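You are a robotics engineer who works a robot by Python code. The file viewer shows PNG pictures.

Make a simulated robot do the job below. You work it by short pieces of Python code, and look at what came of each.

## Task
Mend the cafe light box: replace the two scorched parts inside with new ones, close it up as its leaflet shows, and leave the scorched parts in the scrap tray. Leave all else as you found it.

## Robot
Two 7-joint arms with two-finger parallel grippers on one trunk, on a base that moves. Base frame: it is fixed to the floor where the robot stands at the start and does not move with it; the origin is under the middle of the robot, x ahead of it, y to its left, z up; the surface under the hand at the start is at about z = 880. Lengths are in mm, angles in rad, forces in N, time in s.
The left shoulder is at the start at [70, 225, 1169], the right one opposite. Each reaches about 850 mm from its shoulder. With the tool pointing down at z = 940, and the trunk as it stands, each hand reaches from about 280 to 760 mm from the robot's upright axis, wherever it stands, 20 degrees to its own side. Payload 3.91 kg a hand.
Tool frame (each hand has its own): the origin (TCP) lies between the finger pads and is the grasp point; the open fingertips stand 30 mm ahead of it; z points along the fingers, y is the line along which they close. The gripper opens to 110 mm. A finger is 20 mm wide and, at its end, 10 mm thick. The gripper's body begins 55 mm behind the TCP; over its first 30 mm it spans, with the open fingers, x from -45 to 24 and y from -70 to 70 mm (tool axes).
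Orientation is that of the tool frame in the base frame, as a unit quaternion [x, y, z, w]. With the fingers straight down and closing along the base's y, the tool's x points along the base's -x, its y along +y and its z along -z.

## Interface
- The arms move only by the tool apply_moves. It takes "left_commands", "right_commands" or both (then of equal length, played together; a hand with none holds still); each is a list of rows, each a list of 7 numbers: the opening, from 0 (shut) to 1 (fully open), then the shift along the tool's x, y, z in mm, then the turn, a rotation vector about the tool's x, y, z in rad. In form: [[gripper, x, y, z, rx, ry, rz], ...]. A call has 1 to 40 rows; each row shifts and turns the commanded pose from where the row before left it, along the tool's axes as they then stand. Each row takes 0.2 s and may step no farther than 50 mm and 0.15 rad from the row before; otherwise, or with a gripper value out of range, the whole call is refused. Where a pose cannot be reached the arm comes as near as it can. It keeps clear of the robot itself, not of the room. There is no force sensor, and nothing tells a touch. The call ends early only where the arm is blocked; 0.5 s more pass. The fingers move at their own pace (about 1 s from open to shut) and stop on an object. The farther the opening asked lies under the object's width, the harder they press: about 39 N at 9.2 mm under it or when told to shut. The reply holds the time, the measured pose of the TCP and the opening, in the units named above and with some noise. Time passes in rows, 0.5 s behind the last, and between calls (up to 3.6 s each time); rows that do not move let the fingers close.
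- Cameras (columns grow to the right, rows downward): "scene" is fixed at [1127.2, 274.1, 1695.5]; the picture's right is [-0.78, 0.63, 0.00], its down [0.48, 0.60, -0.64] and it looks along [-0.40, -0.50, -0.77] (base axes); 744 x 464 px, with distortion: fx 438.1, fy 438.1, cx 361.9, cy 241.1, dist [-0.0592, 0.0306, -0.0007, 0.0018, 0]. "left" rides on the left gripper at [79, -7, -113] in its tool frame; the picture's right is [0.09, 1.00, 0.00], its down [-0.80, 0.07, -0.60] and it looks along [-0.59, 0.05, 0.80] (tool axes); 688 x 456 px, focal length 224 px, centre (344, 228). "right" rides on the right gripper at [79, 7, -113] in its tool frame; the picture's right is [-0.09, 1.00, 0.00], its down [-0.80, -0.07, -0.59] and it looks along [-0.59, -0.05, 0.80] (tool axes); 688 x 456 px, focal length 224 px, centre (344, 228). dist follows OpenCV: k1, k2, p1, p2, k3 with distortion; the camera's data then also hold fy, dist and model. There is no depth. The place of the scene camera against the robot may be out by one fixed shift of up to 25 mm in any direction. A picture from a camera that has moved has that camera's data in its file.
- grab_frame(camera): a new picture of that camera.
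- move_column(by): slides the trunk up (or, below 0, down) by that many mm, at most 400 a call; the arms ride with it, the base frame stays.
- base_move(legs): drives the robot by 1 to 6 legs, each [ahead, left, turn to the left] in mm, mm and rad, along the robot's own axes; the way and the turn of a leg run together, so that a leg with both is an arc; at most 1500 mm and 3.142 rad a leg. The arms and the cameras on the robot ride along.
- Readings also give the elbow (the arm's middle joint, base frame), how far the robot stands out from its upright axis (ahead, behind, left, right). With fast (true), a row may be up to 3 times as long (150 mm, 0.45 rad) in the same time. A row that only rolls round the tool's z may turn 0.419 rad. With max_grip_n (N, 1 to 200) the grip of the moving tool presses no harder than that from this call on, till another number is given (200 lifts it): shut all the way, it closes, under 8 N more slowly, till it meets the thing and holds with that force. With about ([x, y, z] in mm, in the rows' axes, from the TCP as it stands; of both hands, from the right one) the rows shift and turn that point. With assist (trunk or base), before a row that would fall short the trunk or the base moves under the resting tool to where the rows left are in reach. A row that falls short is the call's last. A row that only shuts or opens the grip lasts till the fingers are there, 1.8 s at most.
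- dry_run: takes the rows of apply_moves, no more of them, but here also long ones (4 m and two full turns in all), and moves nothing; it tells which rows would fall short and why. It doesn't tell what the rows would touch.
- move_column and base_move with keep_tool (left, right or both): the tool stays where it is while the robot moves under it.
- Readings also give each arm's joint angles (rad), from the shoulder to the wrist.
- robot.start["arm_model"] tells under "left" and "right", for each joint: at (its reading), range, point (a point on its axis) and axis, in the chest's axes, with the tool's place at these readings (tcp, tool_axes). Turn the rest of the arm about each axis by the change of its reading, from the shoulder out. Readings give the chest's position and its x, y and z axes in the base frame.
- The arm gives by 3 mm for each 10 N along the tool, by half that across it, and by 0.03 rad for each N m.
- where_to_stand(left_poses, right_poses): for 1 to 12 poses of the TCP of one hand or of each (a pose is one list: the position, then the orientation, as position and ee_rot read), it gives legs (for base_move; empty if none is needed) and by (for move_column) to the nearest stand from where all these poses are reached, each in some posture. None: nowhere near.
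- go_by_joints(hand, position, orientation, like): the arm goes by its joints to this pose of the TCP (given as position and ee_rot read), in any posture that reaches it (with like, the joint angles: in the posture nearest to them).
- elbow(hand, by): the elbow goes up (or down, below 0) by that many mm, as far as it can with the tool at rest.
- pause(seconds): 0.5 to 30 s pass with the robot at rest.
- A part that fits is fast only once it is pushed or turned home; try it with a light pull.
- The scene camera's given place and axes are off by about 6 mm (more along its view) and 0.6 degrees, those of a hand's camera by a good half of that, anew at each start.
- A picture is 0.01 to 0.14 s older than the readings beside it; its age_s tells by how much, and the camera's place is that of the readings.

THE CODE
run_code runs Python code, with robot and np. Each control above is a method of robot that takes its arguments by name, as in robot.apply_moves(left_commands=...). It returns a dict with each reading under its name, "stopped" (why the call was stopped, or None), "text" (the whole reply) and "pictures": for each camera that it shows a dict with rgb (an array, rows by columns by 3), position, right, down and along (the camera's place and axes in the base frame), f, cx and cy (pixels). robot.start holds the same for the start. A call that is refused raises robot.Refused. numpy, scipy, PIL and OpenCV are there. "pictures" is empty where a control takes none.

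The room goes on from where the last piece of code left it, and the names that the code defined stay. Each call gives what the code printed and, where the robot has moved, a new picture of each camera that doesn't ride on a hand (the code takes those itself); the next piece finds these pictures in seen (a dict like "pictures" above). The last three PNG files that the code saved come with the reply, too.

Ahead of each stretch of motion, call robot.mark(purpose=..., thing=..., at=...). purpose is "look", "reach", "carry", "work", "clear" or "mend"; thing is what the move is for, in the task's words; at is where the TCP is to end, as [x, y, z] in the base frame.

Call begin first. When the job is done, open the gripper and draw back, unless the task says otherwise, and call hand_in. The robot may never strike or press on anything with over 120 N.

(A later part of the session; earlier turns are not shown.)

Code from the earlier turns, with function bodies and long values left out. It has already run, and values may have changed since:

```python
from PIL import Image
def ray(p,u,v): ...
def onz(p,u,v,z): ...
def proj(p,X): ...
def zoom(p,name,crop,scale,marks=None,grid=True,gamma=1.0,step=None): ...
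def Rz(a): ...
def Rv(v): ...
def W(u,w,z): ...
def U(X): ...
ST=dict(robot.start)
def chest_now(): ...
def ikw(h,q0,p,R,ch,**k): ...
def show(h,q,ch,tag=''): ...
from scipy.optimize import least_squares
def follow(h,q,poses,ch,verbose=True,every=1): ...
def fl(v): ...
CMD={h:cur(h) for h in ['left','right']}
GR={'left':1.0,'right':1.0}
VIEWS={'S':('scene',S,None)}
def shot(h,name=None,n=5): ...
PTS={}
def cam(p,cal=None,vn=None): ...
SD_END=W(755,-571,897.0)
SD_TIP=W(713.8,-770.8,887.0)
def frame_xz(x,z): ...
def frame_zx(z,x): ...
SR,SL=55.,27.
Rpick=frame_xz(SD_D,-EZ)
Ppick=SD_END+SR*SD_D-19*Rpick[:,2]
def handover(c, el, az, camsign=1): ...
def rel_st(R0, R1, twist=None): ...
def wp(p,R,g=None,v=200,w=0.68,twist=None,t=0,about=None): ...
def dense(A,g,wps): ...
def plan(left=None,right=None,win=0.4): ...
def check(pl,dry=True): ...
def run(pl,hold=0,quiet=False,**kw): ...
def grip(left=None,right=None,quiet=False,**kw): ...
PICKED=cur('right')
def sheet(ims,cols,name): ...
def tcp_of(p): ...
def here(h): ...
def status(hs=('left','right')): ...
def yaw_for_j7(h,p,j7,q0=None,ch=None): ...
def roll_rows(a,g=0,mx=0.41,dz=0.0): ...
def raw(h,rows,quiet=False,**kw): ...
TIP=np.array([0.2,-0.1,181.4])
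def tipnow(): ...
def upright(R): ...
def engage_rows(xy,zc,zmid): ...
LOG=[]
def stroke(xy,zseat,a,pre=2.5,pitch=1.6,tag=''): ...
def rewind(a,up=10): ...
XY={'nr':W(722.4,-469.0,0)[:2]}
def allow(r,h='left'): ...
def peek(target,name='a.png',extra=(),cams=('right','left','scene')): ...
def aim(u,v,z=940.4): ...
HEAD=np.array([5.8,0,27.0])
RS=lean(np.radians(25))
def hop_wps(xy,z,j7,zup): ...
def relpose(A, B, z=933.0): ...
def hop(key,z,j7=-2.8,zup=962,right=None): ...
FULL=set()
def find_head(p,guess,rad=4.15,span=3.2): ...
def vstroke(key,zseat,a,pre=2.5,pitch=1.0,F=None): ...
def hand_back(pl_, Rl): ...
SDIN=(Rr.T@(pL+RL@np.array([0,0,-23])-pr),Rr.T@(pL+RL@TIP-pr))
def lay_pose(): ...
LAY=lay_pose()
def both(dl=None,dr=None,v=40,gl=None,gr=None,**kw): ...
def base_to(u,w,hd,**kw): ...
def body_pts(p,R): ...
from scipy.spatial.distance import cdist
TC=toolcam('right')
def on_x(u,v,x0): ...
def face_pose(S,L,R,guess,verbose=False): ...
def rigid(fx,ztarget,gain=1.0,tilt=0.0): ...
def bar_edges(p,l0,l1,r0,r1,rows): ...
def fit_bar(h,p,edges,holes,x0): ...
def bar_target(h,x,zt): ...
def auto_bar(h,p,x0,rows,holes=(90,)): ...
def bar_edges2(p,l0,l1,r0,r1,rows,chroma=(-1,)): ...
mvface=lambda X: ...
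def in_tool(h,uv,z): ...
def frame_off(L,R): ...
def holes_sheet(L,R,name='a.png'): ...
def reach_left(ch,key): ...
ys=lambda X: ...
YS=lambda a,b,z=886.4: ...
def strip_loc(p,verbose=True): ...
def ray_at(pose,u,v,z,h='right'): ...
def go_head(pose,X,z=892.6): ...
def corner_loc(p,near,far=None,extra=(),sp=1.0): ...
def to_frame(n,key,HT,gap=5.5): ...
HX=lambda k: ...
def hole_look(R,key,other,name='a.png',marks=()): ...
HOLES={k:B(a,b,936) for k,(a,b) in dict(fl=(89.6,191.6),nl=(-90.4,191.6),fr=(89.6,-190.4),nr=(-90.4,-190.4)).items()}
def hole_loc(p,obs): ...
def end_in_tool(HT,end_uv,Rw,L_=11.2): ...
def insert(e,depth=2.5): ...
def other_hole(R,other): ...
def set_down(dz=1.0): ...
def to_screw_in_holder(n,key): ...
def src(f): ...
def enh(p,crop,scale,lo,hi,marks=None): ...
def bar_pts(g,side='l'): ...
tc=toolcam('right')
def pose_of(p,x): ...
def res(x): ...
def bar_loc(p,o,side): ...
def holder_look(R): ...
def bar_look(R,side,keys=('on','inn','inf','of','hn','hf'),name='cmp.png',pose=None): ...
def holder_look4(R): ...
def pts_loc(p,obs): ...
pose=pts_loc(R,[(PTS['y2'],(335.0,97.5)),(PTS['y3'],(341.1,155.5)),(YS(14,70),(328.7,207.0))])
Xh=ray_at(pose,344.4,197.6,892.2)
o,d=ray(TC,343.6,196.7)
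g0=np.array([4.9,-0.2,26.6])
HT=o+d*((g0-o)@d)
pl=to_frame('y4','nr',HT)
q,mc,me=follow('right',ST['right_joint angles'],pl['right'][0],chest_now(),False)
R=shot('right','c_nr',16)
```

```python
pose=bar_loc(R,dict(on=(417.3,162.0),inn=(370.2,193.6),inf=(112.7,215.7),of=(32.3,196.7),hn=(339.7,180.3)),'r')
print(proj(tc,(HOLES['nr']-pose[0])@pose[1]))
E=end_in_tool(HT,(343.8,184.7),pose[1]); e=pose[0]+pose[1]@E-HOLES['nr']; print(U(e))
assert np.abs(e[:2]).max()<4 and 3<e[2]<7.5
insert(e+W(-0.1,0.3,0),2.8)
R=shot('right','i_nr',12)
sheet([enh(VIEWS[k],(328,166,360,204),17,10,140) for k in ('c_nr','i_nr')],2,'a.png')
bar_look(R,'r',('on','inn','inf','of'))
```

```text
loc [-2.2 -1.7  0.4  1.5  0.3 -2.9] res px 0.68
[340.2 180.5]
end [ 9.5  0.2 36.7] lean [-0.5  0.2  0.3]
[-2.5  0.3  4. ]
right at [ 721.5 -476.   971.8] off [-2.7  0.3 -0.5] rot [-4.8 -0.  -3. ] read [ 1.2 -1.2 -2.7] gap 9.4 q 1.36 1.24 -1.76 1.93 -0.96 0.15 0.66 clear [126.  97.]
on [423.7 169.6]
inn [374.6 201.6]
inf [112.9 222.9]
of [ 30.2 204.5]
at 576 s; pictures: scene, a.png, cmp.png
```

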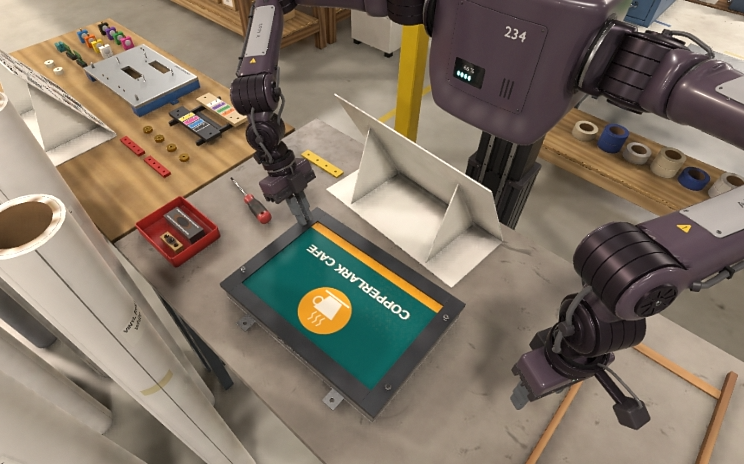

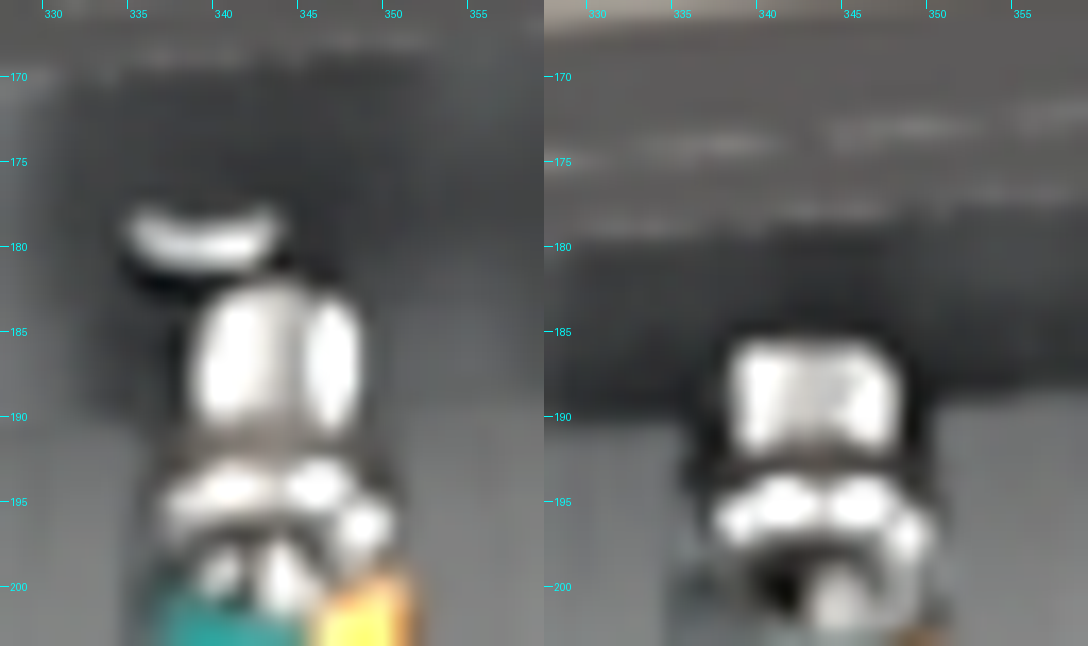

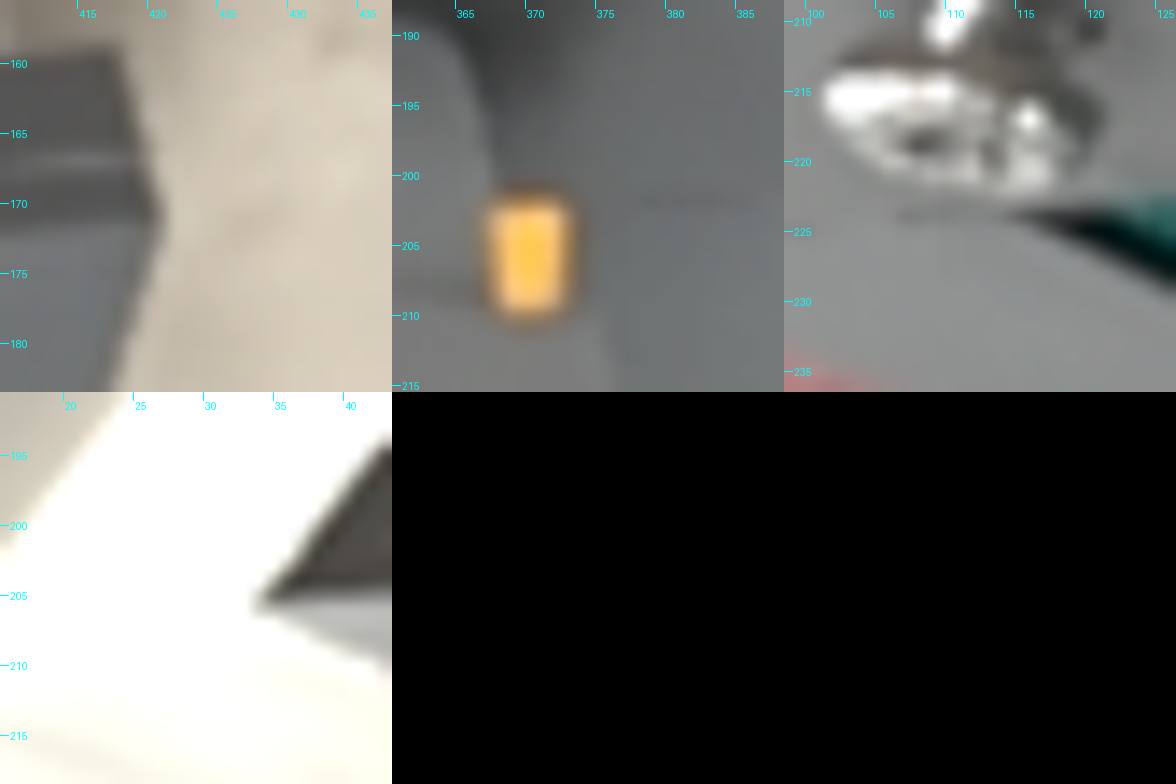

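```python
pose=bar_loc(R,dict(on=(421.3,170.8),inn=(373.3,201.7),inf=(113.5,223.7),of=(32.9,205.7)),'r')
e=pose[0]+pose[1]@E-HOLES['nr']; print(U(e))
if e[2]<-1.5:
    R=set_down(0.9)
    zoom(R,'a.png',(314,160,374,215),14,gamma=0.7)
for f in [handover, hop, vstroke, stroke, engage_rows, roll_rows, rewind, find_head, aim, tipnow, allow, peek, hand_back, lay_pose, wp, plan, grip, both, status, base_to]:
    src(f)
```

```text
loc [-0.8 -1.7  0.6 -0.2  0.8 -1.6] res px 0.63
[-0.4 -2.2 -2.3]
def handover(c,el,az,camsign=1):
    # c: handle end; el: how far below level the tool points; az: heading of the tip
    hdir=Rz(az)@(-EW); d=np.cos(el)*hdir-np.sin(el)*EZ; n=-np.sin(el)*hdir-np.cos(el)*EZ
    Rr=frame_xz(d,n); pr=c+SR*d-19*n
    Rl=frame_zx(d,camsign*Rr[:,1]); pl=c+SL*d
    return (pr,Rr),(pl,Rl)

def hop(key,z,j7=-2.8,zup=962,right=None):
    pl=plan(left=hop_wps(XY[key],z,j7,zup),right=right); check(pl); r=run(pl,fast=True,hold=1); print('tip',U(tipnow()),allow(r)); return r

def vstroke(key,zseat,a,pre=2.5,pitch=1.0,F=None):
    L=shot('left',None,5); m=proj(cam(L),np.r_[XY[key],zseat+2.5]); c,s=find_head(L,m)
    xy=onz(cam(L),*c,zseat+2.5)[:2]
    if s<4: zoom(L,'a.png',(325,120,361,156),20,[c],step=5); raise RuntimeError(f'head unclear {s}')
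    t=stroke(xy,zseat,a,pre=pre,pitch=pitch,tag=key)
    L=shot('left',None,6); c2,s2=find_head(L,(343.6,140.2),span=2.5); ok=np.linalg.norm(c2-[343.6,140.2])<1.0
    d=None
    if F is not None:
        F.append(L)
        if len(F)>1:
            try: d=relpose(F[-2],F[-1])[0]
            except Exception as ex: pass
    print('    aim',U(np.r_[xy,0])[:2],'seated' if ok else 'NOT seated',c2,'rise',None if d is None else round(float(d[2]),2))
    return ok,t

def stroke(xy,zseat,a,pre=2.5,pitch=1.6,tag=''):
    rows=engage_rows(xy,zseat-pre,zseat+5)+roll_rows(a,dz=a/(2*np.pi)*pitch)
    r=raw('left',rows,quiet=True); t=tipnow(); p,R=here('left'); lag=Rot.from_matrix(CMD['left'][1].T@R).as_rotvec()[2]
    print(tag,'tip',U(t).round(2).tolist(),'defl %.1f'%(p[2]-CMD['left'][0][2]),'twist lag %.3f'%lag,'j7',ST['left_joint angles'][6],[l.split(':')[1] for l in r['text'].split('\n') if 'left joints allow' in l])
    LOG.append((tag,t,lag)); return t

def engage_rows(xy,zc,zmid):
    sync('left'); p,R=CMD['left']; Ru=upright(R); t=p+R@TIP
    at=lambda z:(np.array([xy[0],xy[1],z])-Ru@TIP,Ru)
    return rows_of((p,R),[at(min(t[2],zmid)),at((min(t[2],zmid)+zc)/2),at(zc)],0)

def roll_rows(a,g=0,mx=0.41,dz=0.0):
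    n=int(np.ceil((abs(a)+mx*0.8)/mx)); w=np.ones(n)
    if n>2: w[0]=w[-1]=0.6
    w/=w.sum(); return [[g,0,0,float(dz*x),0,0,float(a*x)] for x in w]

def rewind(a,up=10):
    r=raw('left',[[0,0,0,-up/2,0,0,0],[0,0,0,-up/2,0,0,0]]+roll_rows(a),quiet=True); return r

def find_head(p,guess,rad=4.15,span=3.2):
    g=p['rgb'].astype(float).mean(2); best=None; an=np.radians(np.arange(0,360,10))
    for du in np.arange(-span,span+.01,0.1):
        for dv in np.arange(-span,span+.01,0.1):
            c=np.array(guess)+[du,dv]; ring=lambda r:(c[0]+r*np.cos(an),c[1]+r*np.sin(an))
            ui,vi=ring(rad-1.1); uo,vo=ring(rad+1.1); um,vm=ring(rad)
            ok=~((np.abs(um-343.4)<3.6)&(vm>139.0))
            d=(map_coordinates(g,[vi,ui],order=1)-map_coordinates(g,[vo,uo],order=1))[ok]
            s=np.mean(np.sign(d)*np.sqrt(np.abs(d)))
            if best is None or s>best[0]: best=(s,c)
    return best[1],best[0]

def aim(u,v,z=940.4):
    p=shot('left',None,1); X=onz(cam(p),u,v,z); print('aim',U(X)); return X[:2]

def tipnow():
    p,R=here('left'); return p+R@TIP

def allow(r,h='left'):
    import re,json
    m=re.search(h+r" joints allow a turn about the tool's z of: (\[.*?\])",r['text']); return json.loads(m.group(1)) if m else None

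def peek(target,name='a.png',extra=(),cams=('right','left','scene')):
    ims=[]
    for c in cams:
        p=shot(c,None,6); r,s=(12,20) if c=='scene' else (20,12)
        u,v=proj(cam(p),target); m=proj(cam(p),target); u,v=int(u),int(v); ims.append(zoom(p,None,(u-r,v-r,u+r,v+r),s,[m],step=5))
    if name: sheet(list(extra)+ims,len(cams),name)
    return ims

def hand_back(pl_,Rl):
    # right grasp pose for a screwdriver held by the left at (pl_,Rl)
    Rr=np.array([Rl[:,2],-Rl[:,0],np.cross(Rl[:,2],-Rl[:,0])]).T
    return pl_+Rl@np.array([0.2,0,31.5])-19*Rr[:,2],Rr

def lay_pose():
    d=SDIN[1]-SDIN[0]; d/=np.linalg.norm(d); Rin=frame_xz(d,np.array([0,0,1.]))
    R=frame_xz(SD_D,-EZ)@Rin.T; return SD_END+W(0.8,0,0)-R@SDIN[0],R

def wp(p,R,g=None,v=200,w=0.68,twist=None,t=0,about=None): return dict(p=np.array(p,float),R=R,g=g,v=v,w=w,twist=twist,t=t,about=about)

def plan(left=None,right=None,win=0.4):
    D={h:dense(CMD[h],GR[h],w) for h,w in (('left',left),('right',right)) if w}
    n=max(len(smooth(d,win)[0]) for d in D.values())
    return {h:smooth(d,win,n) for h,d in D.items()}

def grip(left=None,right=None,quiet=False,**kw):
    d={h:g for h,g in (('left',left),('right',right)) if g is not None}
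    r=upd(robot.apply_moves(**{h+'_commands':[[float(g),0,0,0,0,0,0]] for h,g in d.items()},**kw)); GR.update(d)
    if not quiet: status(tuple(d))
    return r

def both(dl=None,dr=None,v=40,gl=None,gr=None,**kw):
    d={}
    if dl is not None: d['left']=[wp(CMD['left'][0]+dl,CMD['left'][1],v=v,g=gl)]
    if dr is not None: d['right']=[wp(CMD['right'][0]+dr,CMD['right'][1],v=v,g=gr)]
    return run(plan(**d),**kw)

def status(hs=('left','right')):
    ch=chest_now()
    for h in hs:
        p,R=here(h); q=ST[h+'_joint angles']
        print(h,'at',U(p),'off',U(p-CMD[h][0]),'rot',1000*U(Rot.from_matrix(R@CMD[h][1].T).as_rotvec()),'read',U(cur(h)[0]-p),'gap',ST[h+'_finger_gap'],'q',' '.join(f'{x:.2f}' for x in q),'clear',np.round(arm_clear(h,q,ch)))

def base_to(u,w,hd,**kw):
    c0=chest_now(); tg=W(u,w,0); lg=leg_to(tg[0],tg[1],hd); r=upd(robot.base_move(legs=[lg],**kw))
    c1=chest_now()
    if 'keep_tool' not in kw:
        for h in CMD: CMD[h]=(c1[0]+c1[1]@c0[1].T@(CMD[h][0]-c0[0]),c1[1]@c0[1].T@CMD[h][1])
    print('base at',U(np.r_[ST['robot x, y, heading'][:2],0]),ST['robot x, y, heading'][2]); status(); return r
at 578 s; pictures: scene, a.png
```

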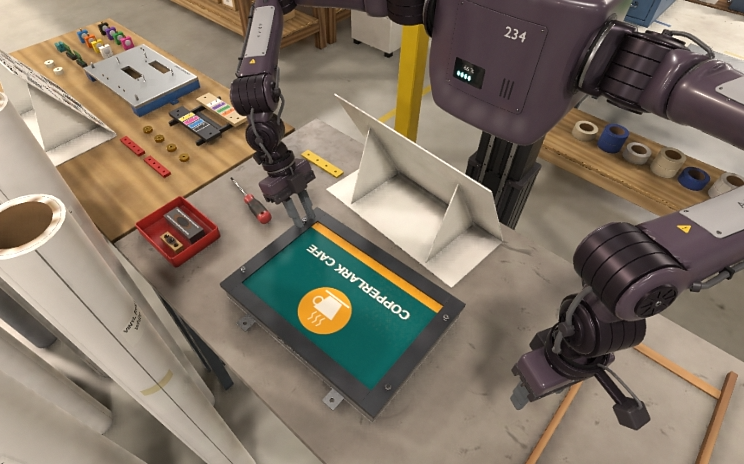

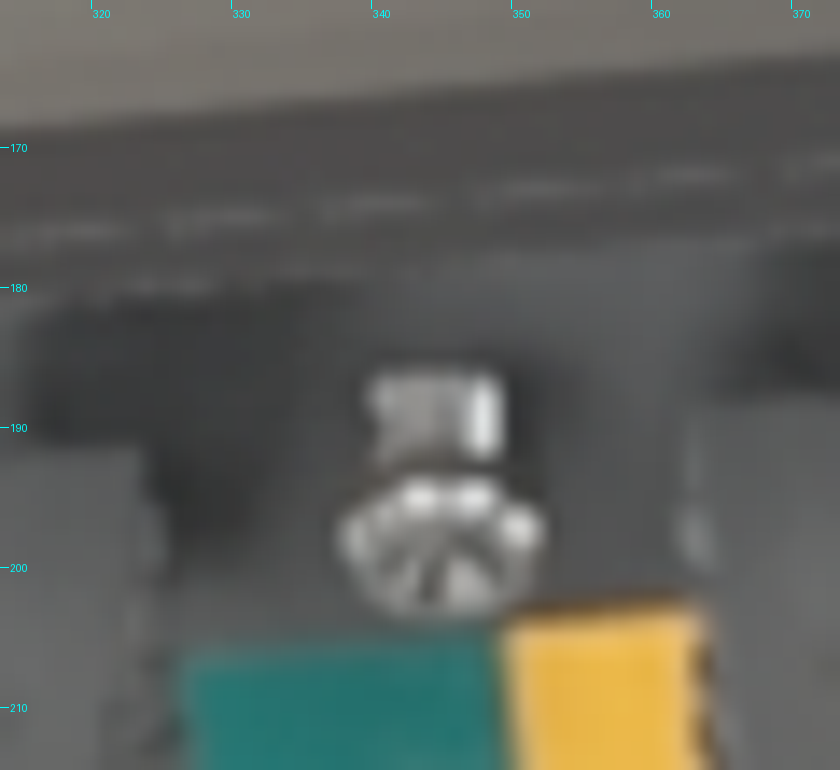

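```python
print(list(VIEWS)[:40])
import glob; print(sorted(glob.glob('*.png')))
print(U(Ppick),Rpick,PICKED,LAY,U(SD_END),U(SD_TIP),SR,SL,SDIN,TIP)
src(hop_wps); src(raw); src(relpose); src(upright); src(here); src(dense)
for l in LOG: print(l[0],U(l[1]).round(2),round(l[2],3))
```

```text
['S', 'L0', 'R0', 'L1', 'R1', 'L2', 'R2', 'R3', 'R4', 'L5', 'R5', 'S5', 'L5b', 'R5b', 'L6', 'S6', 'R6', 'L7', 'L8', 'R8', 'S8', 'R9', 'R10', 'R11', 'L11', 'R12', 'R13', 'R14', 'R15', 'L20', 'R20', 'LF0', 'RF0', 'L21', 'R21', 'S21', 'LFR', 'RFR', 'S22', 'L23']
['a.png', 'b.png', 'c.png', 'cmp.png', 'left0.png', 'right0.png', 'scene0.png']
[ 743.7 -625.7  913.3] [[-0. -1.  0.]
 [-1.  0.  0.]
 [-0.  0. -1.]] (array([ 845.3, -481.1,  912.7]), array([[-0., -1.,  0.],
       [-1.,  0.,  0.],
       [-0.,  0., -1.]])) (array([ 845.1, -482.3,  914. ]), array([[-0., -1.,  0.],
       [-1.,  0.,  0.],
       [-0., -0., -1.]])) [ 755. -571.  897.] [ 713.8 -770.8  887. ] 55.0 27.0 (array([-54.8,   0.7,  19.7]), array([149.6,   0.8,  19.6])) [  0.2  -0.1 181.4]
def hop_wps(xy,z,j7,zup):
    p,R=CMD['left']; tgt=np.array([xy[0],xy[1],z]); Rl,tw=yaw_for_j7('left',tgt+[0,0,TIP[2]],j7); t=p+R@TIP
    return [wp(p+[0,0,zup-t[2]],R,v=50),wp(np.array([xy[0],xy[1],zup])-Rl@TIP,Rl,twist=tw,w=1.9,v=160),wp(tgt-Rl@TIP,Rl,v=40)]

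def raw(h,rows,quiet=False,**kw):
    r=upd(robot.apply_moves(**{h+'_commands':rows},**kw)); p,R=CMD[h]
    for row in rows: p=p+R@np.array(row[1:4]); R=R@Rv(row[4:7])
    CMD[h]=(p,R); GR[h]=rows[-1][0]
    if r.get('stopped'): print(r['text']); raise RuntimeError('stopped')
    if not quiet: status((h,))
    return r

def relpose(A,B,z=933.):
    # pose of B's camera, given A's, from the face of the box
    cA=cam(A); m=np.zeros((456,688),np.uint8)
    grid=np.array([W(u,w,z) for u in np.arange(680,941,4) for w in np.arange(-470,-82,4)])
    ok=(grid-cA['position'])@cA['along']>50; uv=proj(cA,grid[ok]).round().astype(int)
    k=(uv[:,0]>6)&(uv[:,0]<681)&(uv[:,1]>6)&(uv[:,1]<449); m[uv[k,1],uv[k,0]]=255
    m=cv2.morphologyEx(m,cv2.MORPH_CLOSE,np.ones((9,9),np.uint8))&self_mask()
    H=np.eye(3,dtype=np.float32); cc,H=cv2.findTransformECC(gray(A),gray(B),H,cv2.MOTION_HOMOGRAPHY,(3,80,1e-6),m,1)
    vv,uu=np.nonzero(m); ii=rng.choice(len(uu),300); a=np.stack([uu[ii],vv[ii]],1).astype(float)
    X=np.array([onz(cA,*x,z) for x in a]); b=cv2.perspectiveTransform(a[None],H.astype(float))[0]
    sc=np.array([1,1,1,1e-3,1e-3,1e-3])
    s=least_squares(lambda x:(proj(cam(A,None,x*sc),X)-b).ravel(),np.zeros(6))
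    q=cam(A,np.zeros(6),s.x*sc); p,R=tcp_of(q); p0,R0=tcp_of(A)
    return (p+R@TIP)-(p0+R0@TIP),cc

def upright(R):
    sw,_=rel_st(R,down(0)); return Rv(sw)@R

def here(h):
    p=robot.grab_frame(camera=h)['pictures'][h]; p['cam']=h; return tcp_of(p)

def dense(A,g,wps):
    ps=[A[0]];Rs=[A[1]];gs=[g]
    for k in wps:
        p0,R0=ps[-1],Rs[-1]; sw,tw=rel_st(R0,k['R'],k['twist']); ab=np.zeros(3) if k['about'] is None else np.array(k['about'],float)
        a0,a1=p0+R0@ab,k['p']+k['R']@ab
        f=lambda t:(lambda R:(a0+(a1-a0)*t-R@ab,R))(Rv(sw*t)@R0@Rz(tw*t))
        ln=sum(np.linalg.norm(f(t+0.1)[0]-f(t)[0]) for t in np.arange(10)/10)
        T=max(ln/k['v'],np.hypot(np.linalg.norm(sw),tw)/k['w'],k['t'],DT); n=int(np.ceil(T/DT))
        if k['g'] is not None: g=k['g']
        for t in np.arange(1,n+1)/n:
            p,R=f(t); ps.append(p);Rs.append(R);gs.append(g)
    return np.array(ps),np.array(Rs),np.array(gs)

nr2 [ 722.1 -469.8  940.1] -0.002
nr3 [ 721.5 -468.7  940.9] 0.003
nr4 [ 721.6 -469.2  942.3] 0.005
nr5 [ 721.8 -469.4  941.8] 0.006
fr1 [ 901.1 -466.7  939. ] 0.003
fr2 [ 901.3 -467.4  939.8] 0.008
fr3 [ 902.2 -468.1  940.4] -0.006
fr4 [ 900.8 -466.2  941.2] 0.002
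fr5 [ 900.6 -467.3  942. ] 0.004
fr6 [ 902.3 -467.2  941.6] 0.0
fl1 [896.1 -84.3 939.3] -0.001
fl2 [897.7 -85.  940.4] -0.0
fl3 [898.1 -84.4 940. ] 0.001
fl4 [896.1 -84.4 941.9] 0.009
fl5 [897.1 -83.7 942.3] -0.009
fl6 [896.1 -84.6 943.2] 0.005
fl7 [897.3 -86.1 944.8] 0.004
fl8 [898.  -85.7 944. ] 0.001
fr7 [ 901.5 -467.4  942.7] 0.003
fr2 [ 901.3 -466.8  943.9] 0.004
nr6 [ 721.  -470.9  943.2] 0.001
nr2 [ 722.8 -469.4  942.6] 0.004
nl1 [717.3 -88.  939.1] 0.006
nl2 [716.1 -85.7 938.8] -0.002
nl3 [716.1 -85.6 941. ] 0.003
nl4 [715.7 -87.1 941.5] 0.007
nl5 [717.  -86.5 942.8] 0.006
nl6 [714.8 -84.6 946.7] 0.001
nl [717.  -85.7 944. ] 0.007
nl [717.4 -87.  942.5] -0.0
at 578 s; pictures: none, as the robot has not moved
```

```python
sheet([Image.fromarray(VIEWS[k]['rgb']) for k in ('L1','R1','L2','R2')],2,'b.png')
```

```text
at 578 s; pictures: b.png
```

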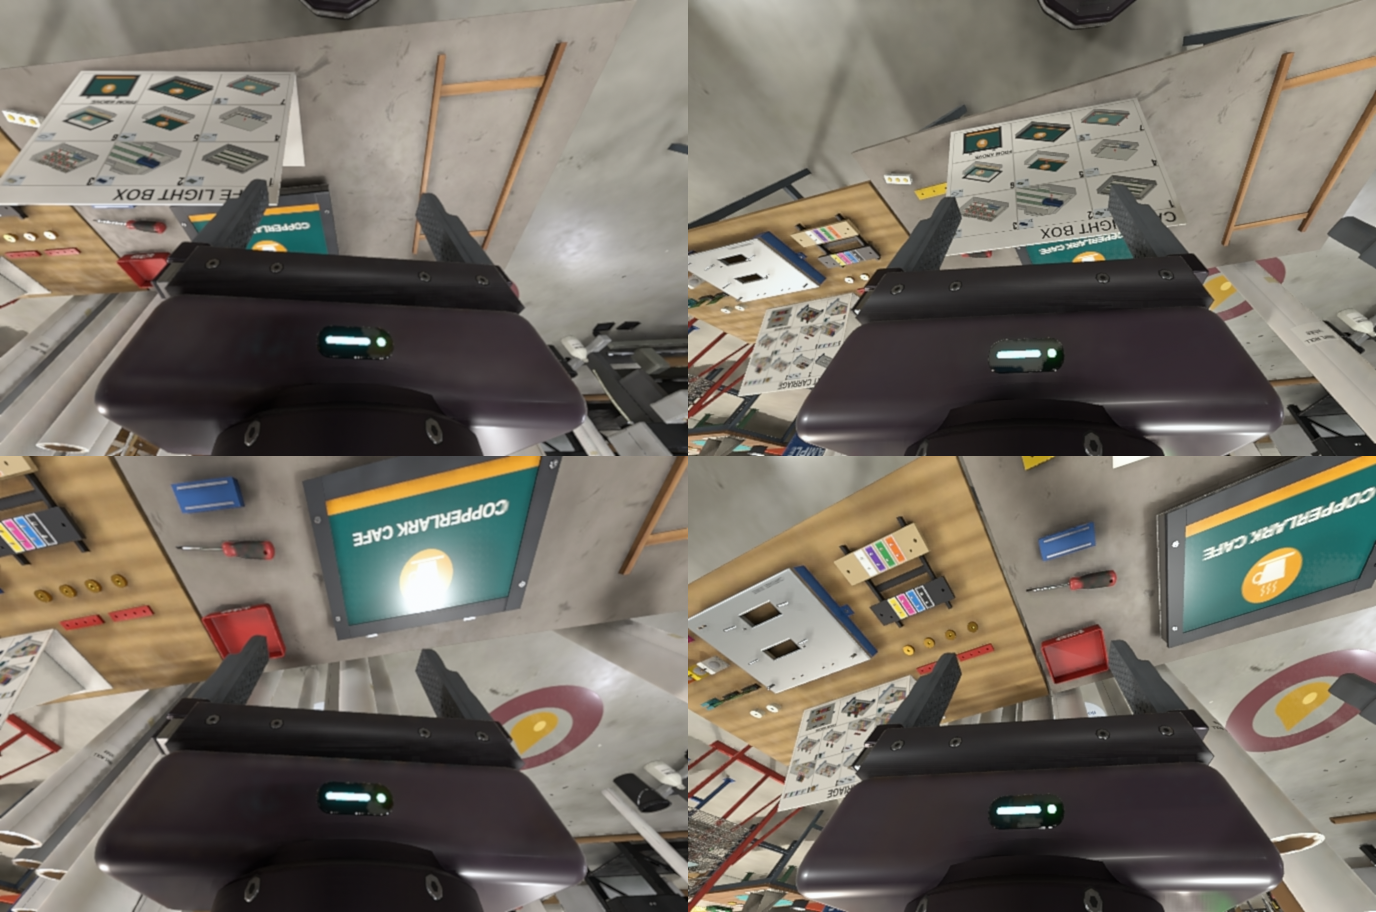

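```python
ims=[Image.fromarray(VIEWS[k]['rgb']).rotate(180) for k in ('L0','R0')]
sheet(ims,2,'b.png')
```

```text
at 578 s; pictures: b.png
```

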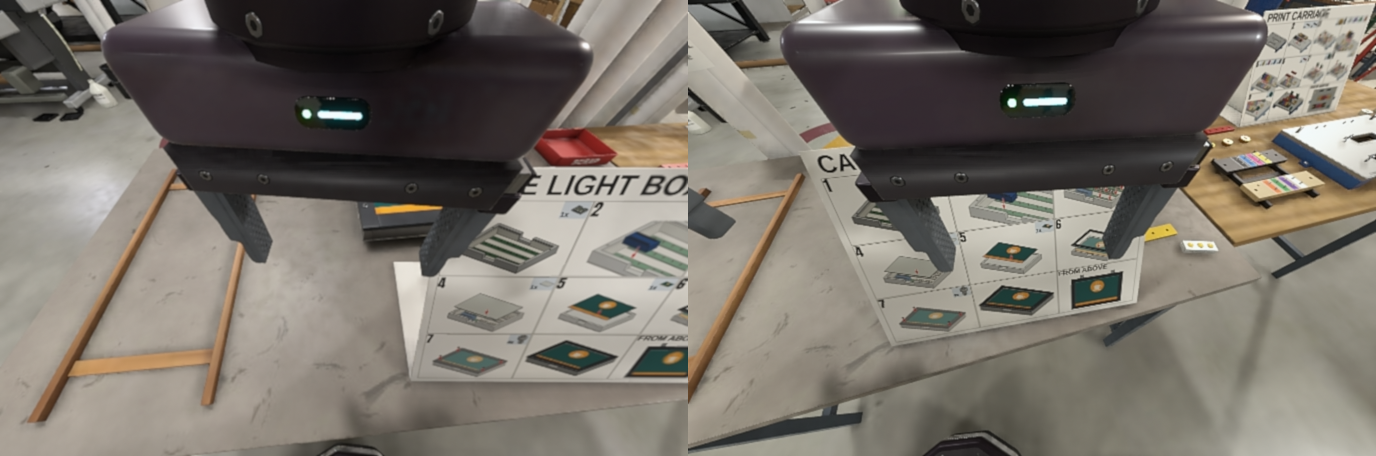

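```python
p,Rr=CMD['right']
print(U(tcp_of(VIEWS['R3'])[0]),U(tcp_of(VIEWS['R4'])[0]))
Pp_,Rp_=LAY[0]-[0,0,1.0],PICKED[1]
pl=plan(right=[wp(p+[0,0,26],Rr,v=80),wp(p+W(5,-40,42),Rr,g=0.55,v=200),wp(Pp_+[0,0,75],Rp_,v=220),wp(Pp_+[0,0,45],Rp_,v=120)])
check(pl)
print(Rp_.round(3))
```

```text
[ 742.4 -645.5 1010.8] [ 742.7 -623.3  913.7]
right n=10 err [0. 0.] minclear [127.7  97.1]  1.43  1.27 -1.80  1.73 -1.20 -0.05  0.64 elbow [ 497. -746. 1320.] clear arm 154 hand 160
every row is in reach
[[-0. -1.  0.]
 [-1.  0.  0.]
 [-0.  0. -1.]]
at 578 s; pictures: scene
```

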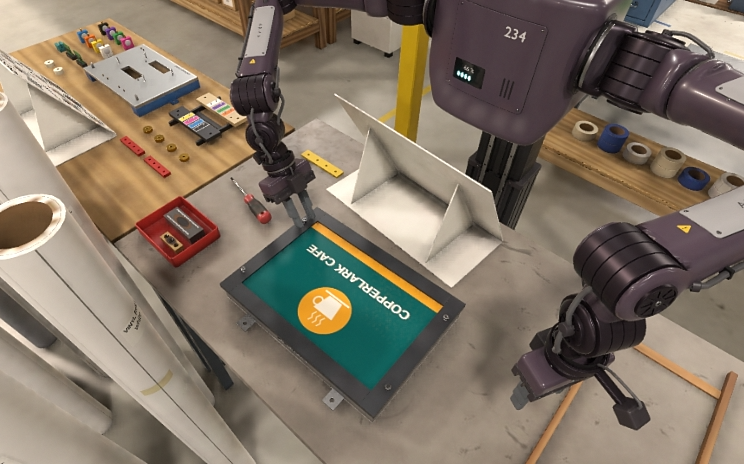

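```python
robot.mark(purpose='reach',thing='screwdriver',at=fl(Pp_))
run(pl)
R=shot('right','sd_hover',8); cr=cam(R)
mk=[proj(cr,SD_END+(SD_TIP-SD_END)*t) for t in (0,0.25,0.5,0.75,1)]; print(np.round(mk,1))
zoom(R,'a.png',(244,0,444,240),4,mk,step=10)
A=VIEWS['R4']; zoom(A,'b.png',(244,0,444,280),3.5,[proj(cam(A),SD_END+(SD_TIP-SD_END)*t) for t in (0,0.25,0.5,0.75,1)],step=10)
```

```text
right at [ 744.7 -624.8  956.7] off [-0.5  0.9 -1.2] rot [ 0.5 -3.5 -4. ] read [ 0.4 -1.4  0.3] gap 60.6 q 1.38 1.27 -1.73 1.72 -1.21 -0.07 0.64 clear [152. 161.]
[[ 349.8  229.9]
 [ 345.7  182.2]
 [ 340.   116.3]
 [ 331.7   19.4]
 [ 318.3 -137.3]]
at 581 s; pictures: scene, a.png, b.png
```

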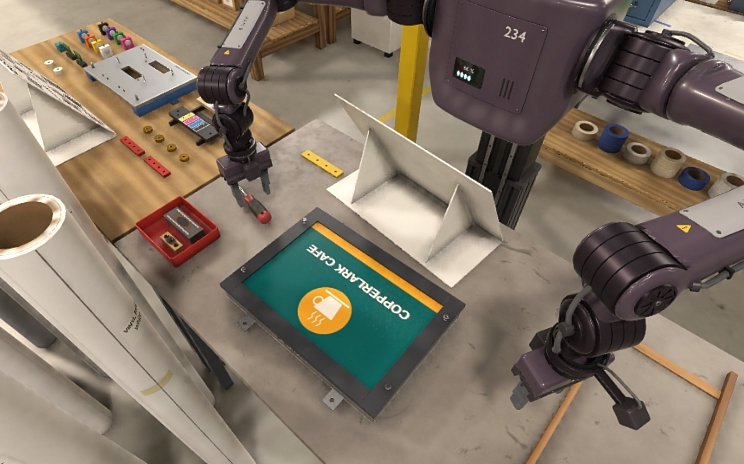

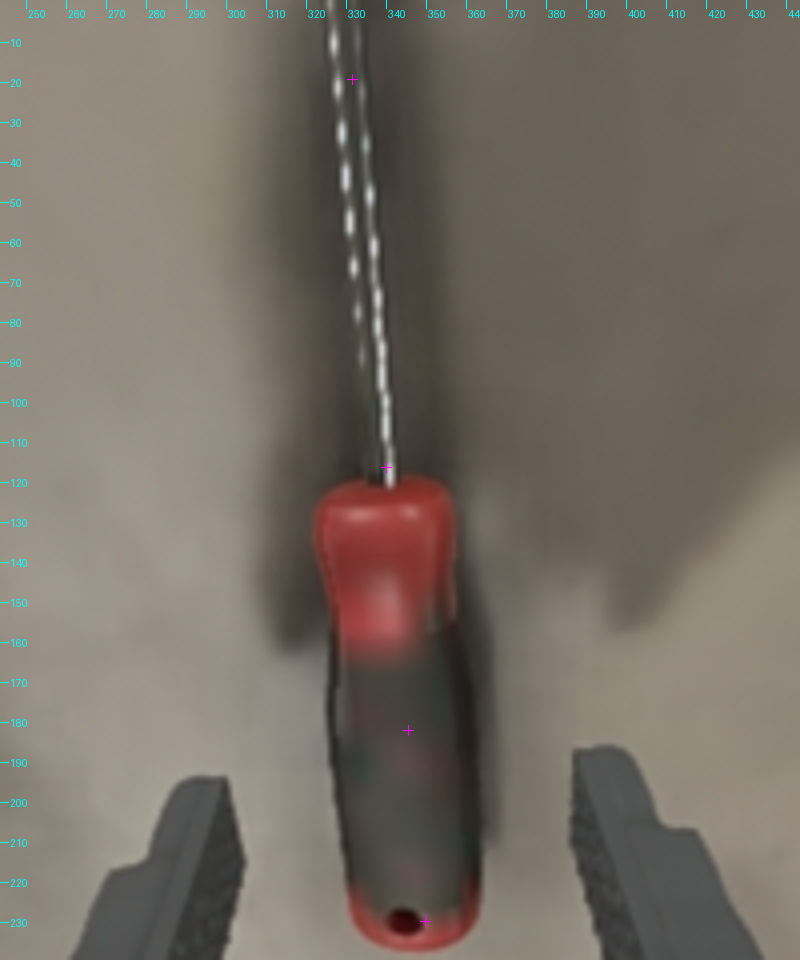

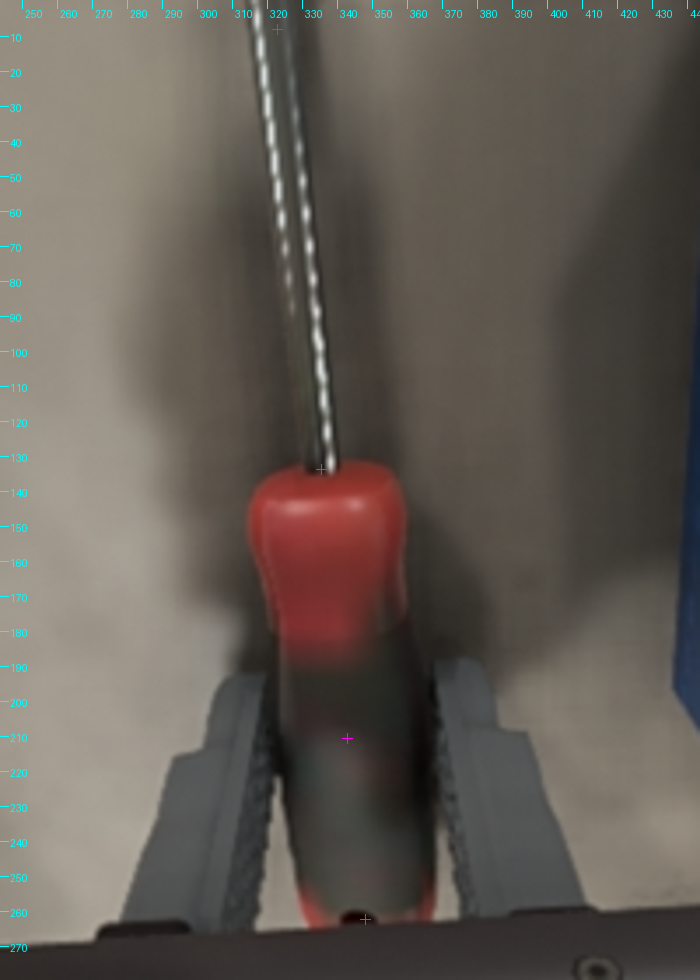

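```python
a1=onz(cam(A),335.7,135.0,893.5); a2=onz(cam(A),346,262.8,909)
b1=onz(cr,338.6,121.0,893.5); b2=onz(cr,344.5,229.8,909)
pA,RA_=tcp_of(A); print(U(a1),U(a2),U(b1),U(b2)); print('tool first',RA_.T@(a1-pA),RA_.T@(a2-pA))
pN,RN_=tcp_of(R); dz=np.array([0,0,-44.0]); print('tool now',RN_.T@(b1-pN-dz),RN_.T@(b2-pN-dz))
```

```text
[ 734.2 -670.6  893.5] [ 753.1 -583.8  909. ] [ 736.2 -668.6  893.5] [ 757.2 -582.3  909. ]
tool first [49.1 -1.  17.7] [-40.4  -2.4   6.7]
tool now [45.5 -0.4 17. ] [-43.8  -3.6   5.9]
at 581 s; pictures: none, as the robot has not moved
```

```python
P,Rr=CMD['right']; tg=np.r_[(P+W(1.0,3.2,0))[:2],913.0]
run(plan(right=[wp(tg+[0,0,10],Rr,v=110),wp(tg,Rr,v=40)],win=0.3),quiet=True)
grip(right=0)
R=shot('right','sd_grip',8)
sheet([zoom(A,None,(284,0,404,280),3.2,step=10),zoom(R,None,(284,0,404,280),3.2,step=10)],2,'a.png')
print(CMD['left'][0],GR,ST['left_joint angles'])
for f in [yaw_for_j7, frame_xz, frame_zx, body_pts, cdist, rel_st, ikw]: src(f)
```

```text
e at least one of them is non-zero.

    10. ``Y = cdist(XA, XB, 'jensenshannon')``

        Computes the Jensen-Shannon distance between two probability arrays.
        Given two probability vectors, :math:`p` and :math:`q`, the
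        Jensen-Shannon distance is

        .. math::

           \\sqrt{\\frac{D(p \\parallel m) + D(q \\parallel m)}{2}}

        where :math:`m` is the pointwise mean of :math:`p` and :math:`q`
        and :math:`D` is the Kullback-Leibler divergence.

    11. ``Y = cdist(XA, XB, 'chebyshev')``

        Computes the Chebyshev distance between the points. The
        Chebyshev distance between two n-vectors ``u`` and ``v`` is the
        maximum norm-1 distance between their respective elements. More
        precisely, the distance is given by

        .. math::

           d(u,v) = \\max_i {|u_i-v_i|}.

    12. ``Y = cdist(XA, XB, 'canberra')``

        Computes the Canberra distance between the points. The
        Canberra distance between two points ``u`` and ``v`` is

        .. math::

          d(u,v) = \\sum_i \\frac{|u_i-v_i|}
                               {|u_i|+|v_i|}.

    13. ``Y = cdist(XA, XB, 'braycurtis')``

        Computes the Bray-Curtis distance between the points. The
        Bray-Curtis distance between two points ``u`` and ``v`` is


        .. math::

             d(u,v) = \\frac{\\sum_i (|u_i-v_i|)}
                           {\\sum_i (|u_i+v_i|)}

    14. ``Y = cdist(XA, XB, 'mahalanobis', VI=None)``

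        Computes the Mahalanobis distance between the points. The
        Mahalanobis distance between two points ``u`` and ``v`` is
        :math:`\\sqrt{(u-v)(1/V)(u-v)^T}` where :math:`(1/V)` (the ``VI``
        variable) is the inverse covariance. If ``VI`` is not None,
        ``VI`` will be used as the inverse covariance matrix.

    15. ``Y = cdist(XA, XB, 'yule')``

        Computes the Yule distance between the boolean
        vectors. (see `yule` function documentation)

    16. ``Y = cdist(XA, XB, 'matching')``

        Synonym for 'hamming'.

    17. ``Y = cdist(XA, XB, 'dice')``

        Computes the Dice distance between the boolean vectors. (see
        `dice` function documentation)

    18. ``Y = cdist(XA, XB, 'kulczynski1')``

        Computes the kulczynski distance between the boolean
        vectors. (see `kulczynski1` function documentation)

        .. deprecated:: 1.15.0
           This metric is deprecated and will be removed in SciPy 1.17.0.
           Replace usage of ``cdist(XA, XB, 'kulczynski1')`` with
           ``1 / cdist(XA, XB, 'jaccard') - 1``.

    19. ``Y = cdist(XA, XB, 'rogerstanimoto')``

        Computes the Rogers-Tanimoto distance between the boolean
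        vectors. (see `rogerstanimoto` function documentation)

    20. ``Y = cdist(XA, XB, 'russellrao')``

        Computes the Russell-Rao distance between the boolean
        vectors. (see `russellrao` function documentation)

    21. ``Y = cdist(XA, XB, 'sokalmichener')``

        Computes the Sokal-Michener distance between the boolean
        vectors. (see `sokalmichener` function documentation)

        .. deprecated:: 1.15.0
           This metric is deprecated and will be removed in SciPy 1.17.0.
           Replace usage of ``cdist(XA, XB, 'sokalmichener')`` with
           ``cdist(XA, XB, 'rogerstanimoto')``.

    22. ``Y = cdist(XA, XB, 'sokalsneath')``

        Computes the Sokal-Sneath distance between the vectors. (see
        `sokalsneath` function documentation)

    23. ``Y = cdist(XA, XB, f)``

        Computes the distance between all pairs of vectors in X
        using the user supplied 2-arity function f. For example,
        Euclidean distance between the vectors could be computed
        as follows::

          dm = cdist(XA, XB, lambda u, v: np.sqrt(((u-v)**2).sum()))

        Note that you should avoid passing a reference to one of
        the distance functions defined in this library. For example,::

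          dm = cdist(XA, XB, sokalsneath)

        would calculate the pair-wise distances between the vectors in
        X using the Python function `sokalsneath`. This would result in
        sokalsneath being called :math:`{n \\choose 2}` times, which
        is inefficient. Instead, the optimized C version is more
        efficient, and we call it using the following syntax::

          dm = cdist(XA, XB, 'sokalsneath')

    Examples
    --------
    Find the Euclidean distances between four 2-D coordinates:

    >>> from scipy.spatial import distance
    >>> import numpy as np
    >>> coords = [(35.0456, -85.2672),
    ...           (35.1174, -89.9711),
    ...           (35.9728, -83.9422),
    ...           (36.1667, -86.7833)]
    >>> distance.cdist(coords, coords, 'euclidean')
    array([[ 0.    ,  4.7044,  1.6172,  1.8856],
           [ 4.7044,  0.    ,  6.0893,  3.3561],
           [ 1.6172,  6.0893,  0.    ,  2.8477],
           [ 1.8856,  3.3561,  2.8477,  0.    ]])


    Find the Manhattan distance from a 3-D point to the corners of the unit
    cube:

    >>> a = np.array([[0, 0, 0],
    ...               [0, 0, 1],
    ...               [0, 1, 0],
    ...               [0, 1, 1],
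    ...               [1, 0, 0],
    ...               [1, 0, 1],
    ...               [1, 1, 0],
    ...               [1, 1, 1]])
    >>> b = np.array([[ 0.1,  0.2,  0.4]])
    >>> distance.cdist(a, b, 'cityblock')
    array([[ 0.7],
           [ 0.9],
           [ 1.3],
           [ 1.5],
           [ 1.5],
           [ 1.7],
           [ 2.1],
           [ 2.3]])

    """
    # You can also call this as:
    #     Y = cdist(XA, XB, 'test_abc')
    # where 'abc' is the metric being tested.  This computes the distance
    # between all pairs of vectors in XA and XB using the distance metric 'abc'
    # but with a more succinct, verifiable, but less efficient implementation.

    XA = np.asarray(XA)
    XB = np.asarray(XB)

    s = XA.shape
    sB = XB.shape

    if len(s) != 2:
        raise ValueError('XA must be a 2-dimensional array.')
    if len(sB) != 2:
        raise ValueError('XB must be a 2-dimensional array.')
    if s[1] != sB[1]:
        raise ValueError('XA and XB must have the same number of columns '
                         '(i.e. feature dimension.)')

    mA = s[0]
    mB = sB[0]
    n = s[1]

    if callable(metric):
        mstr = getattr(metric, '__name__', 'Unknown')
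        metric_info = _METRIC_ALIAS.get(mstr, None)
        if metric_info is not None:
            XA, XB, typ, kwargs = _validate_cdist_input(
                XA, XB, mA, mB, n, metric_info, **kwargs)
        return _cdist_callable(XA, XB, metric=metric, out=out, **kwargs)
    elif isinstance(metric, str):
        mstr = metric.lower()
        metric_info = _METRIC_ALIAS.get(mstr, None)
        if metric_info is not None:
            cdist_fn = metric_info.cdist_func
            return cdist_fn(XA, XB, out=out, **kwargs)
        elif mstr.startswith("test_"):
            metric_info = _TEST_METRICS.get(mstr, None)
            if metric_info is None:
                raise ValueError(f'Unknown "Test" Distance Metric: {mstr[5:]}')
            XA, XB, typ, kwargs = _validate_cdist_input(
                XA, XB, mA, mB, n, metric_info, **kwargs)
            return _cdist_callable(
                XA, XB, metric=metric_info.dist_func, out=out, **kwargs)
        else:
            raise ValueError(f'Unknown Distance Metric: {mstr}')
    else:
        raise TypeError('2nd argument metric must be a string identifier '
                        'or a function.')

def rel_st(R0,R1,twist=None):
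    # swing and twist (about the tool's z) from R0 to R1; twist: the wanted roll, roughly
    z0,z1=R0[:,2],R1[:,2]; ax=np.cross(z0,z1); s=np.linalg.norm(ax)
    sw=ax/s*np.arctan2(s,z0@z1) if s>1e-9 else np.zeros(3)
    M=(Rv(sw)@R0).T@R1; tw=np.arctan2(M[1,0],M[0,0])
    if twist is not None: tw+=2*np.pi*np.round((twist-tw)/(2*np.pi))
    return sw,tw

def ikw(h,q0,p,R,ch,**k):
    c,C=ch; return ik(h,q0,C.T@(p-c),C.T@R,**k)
at 583 s; pictures: scene, a.png
```

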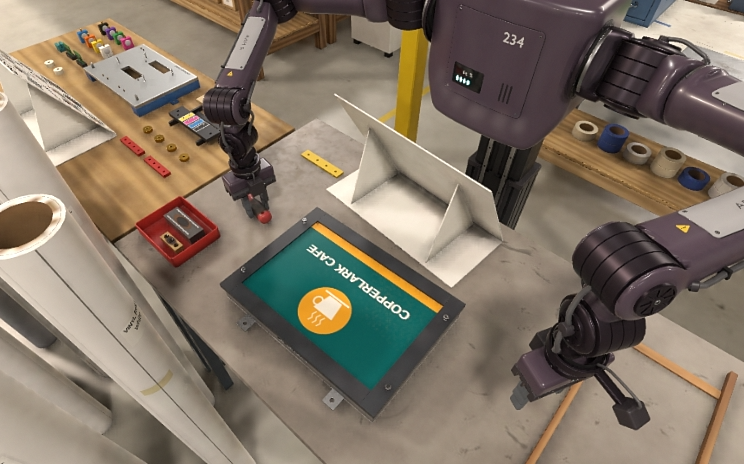

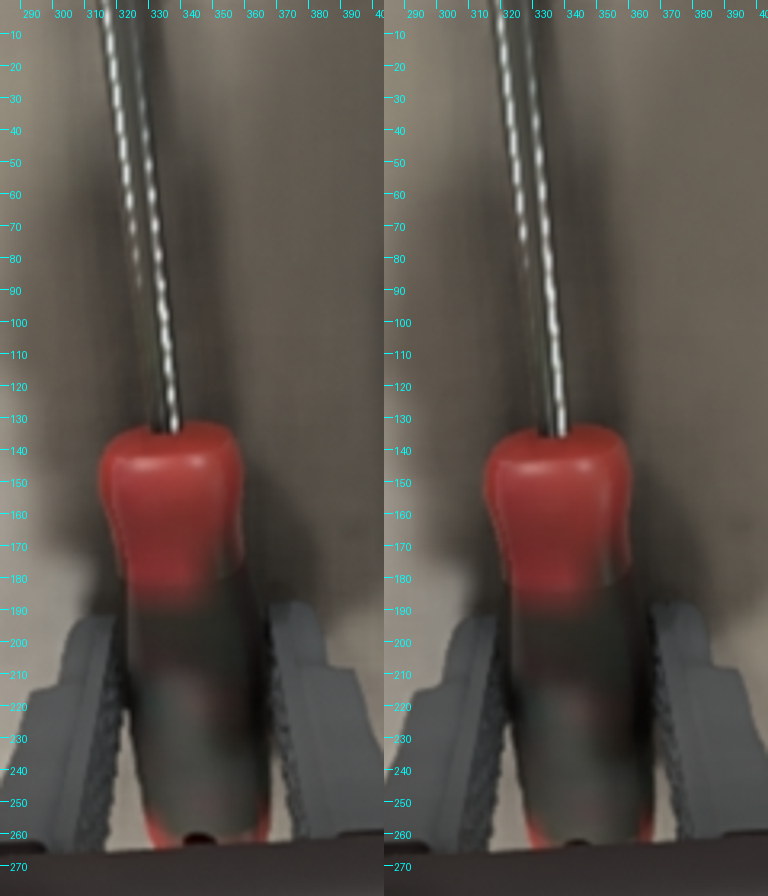

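```python
status()
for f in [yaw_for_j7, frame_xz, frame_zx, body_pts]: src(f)
for k in ('L5','R5','L5b','R5b','L6','R6','L7'):
    p_,R_=tcp_of(VIEWS[k]); print(k,U(p_),np.round(U(R_[:,2]),2).tolist(),np.round(U(R_[:,0]),2).tolist())
(pr,Rr),(pl_,Rl)=handover(W(765,-335,1150),np.radians(60),0.12,-1)
print(U(pr),U(pl_),np.round(U(Rl[:,2]),2).tolist(),np.round(U(Rl[:,0]),2).tolist(), Rr.T@(pl_-pr))
```

```text
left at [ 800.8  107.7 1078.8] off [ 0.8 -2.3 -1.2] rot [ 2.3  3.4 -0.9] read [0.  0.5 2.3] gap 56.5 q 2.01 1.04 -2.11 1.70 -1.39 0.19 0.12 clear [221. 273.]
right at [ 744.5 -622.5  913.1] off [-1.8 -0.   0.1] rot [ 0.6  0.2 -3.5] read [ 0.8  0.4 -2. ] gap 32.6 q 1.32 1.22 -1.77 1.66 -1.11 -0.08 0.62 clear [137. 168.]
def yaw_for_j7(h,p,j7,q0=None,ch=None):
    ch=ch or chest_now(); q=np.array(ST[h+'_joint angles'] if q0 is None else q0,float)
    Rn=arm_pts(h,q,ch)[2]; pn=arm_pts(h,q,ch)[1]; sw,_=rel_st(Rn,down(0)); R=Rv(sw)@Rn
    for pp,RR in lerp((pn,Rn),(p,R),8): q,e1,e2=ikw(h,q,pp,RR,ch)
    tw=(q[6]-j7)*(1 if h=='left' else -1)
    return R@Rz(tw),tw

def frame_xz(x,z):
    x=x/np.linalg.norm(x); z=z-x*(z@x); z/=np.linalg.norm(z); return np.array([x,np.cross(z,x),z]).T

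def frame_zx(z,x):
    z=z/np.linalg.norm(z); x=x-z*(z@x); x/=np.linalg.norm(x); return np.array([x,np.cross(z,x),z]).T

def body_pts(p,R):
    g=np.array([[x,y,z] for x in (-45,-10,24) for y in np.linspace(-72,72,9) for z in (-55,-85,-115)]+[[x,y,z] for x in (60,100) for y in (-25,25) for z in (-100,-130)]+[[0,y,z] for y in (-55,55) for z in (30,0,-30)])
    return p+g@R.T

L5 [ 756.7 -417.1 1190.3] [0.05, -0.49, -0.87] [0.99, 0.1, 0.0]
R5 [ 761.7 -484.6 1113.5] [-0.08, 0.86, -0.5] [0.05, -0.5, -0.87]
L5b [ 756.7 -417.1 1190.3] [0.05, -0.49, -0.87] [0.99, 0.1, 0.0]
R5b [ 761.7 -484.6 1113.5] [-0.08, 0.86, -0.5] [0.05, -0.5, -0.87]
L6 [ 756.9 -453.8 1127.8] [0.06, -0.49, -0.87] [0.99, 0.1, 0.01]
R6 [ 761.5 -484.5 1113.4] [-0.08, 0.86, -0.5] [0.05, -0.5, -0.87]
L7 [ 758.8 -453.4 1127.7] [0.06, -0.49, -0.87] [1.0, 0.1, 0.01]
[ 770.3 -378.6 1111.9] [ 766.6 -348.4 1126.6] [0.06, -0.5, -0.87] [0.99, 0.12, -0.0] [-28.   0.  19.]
at 583 s; pictures: none, as the robot has not moved
```

```python
P,R0=CMD['right']; d=Rl[:,2]
sw,tw=rel_st(R0,Rr); Rm=Rv(sw*0.3)@R0@Rz(tw*0.3)
pre=pl_-72*d
pL,RL=CMD['left']; swl,twl=rel_st(RL,Rl); print('left twist',twl,np.linalg.norm(swl))
pl=plan(right=[wp(P+[0,0,35],R0,v=100),wp(P+W(8,50,135),Rm,v=220),wp(pr,Rr,v=220,w=0.68)],
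        left=[wp(pre-50*d+W(0,30,0),Rl,g=0.52,v=200,t=2.2),wp(pre,Rl,v=120)])
check(pl)
print('tip',[U(p+R@SDIN[1]).round().astype(int).tolist() for p,R in pl['right'][0]])
print('hand dist',[int(cdist(body_pts(*a),body_pts(*b)).min()) for a,b in zip(pl['left'][0],pl['right'][0])])
ch=chest_now(); q=ST['left_joint angles']
for pp,RR in pl['left'][0]+[(pl_,Rl)]: q,_,_=ikw('left',q,pp,RR,ch)
show('left',q,ch,'final')
```

```text
left twist 0.9507963267948967 0.5235987755982989
left n=16 err [0.1 0. ] minclear [199.5 148.3]  1.96  0.44 -1.73  1.87 -0.93  0.30  0.15 elbow [ 656.   94. 1432.] clear arm 199 hand 149
right n=16 err [0. 0.] minclear [133.5 148.6]  1.32  1.17 -1.47  1.84 -0.83  0.74  0.75 elbow [ 524. -734. 1298.] clear arm 133 hand 149
every row is in reach
tip [[716, -768, 889], [716, -768, 897], [716, -767, 911], [719, -760, 926], [723, -748, 941], [729, -730, 958], [735, -709, 970], [741, -682, 975], [746, -650, 974], [752, -615, 971], [757, -579, 969], [763, -541, 969], [768, -503, 969], [773, -467, 970], [775, -444, 972], [776, -436, 972]]
hand dist [624, 598, 565, 529, 492, 455, 410, 358, 304, 252, 202, 156, 112, 70, 41, 31]
final  1.84  0.31 -1.80  1.78 -0.84  0.18  0.13 elbow [ 678.   57. 1403.] clear arm 172 hand 145
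at 583 s; pictures: scene
```

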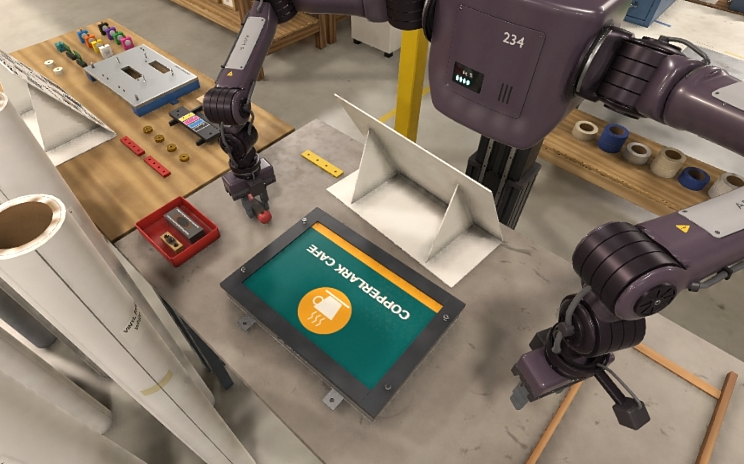

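```python
robot.mark(purpose='carry',thing='screwdriver',at=fl(pr))
run(pl)
L=shot('left','ho_L',8); R=shot('right','ho_R',8)
sheet([zoom(VIEWS['L5b'],None,(284,90,404,230),6,step=10),zoom(L,None,(284,90,404,230),6,step=10)],2,'a.png')
sheet([zoom(VIEWS['R5b'],None,(284,0,404,280),3.2,step=10),zoom(R,None,(284,0,404,280),3.2,step=10)],2,'b.png')
def rel(Lv,Rv_):
    pL,RL=tcp_of(Lv); pR,RR=tcp_of(Rv_); return (RR.T@(pL-pR)).round(1),(RR.T@RL[:,2]*1000).round(0)
print(rel(VIEWS['L5b'],VIEWS['R5b']),rel(VIEWS['L6'],VIEWS['R6']),rel(L,R))
```

```text
left at [ 762.2 -313.2 1186.6] off [-0.1 -0.5 -2.4] rot [ 7.1 -2.   7.6] read [2.  1.  1.8] gap 56.5 q 1.98 0.44 -1.72 1.87 -0.94 0.32 0.15 clear [202. 152.]
right at [ 768.7 -378.4 1111. ] off [-1.5  0.3 -0.9] rot [ 1.8 -0.8 -0.5] read [ 1.6  1.2 -1.2] gap 32.6 q 1.33 1.16 -1.46 1.84 -0.83 0.74 0.76 clear [128. 150.]
(array([-100.3,   -1.2,   20.3]), array([1000.,   -7.,    1.])) (array([-28. ,   1.7,  19.7]), array([1000.,  -17.,   12.])) (array([-98.2,  -1.4,  19.1]), array([1000.,   -6.,    5.]))
at 587 s; pictures: scene, a.png, b.png
```

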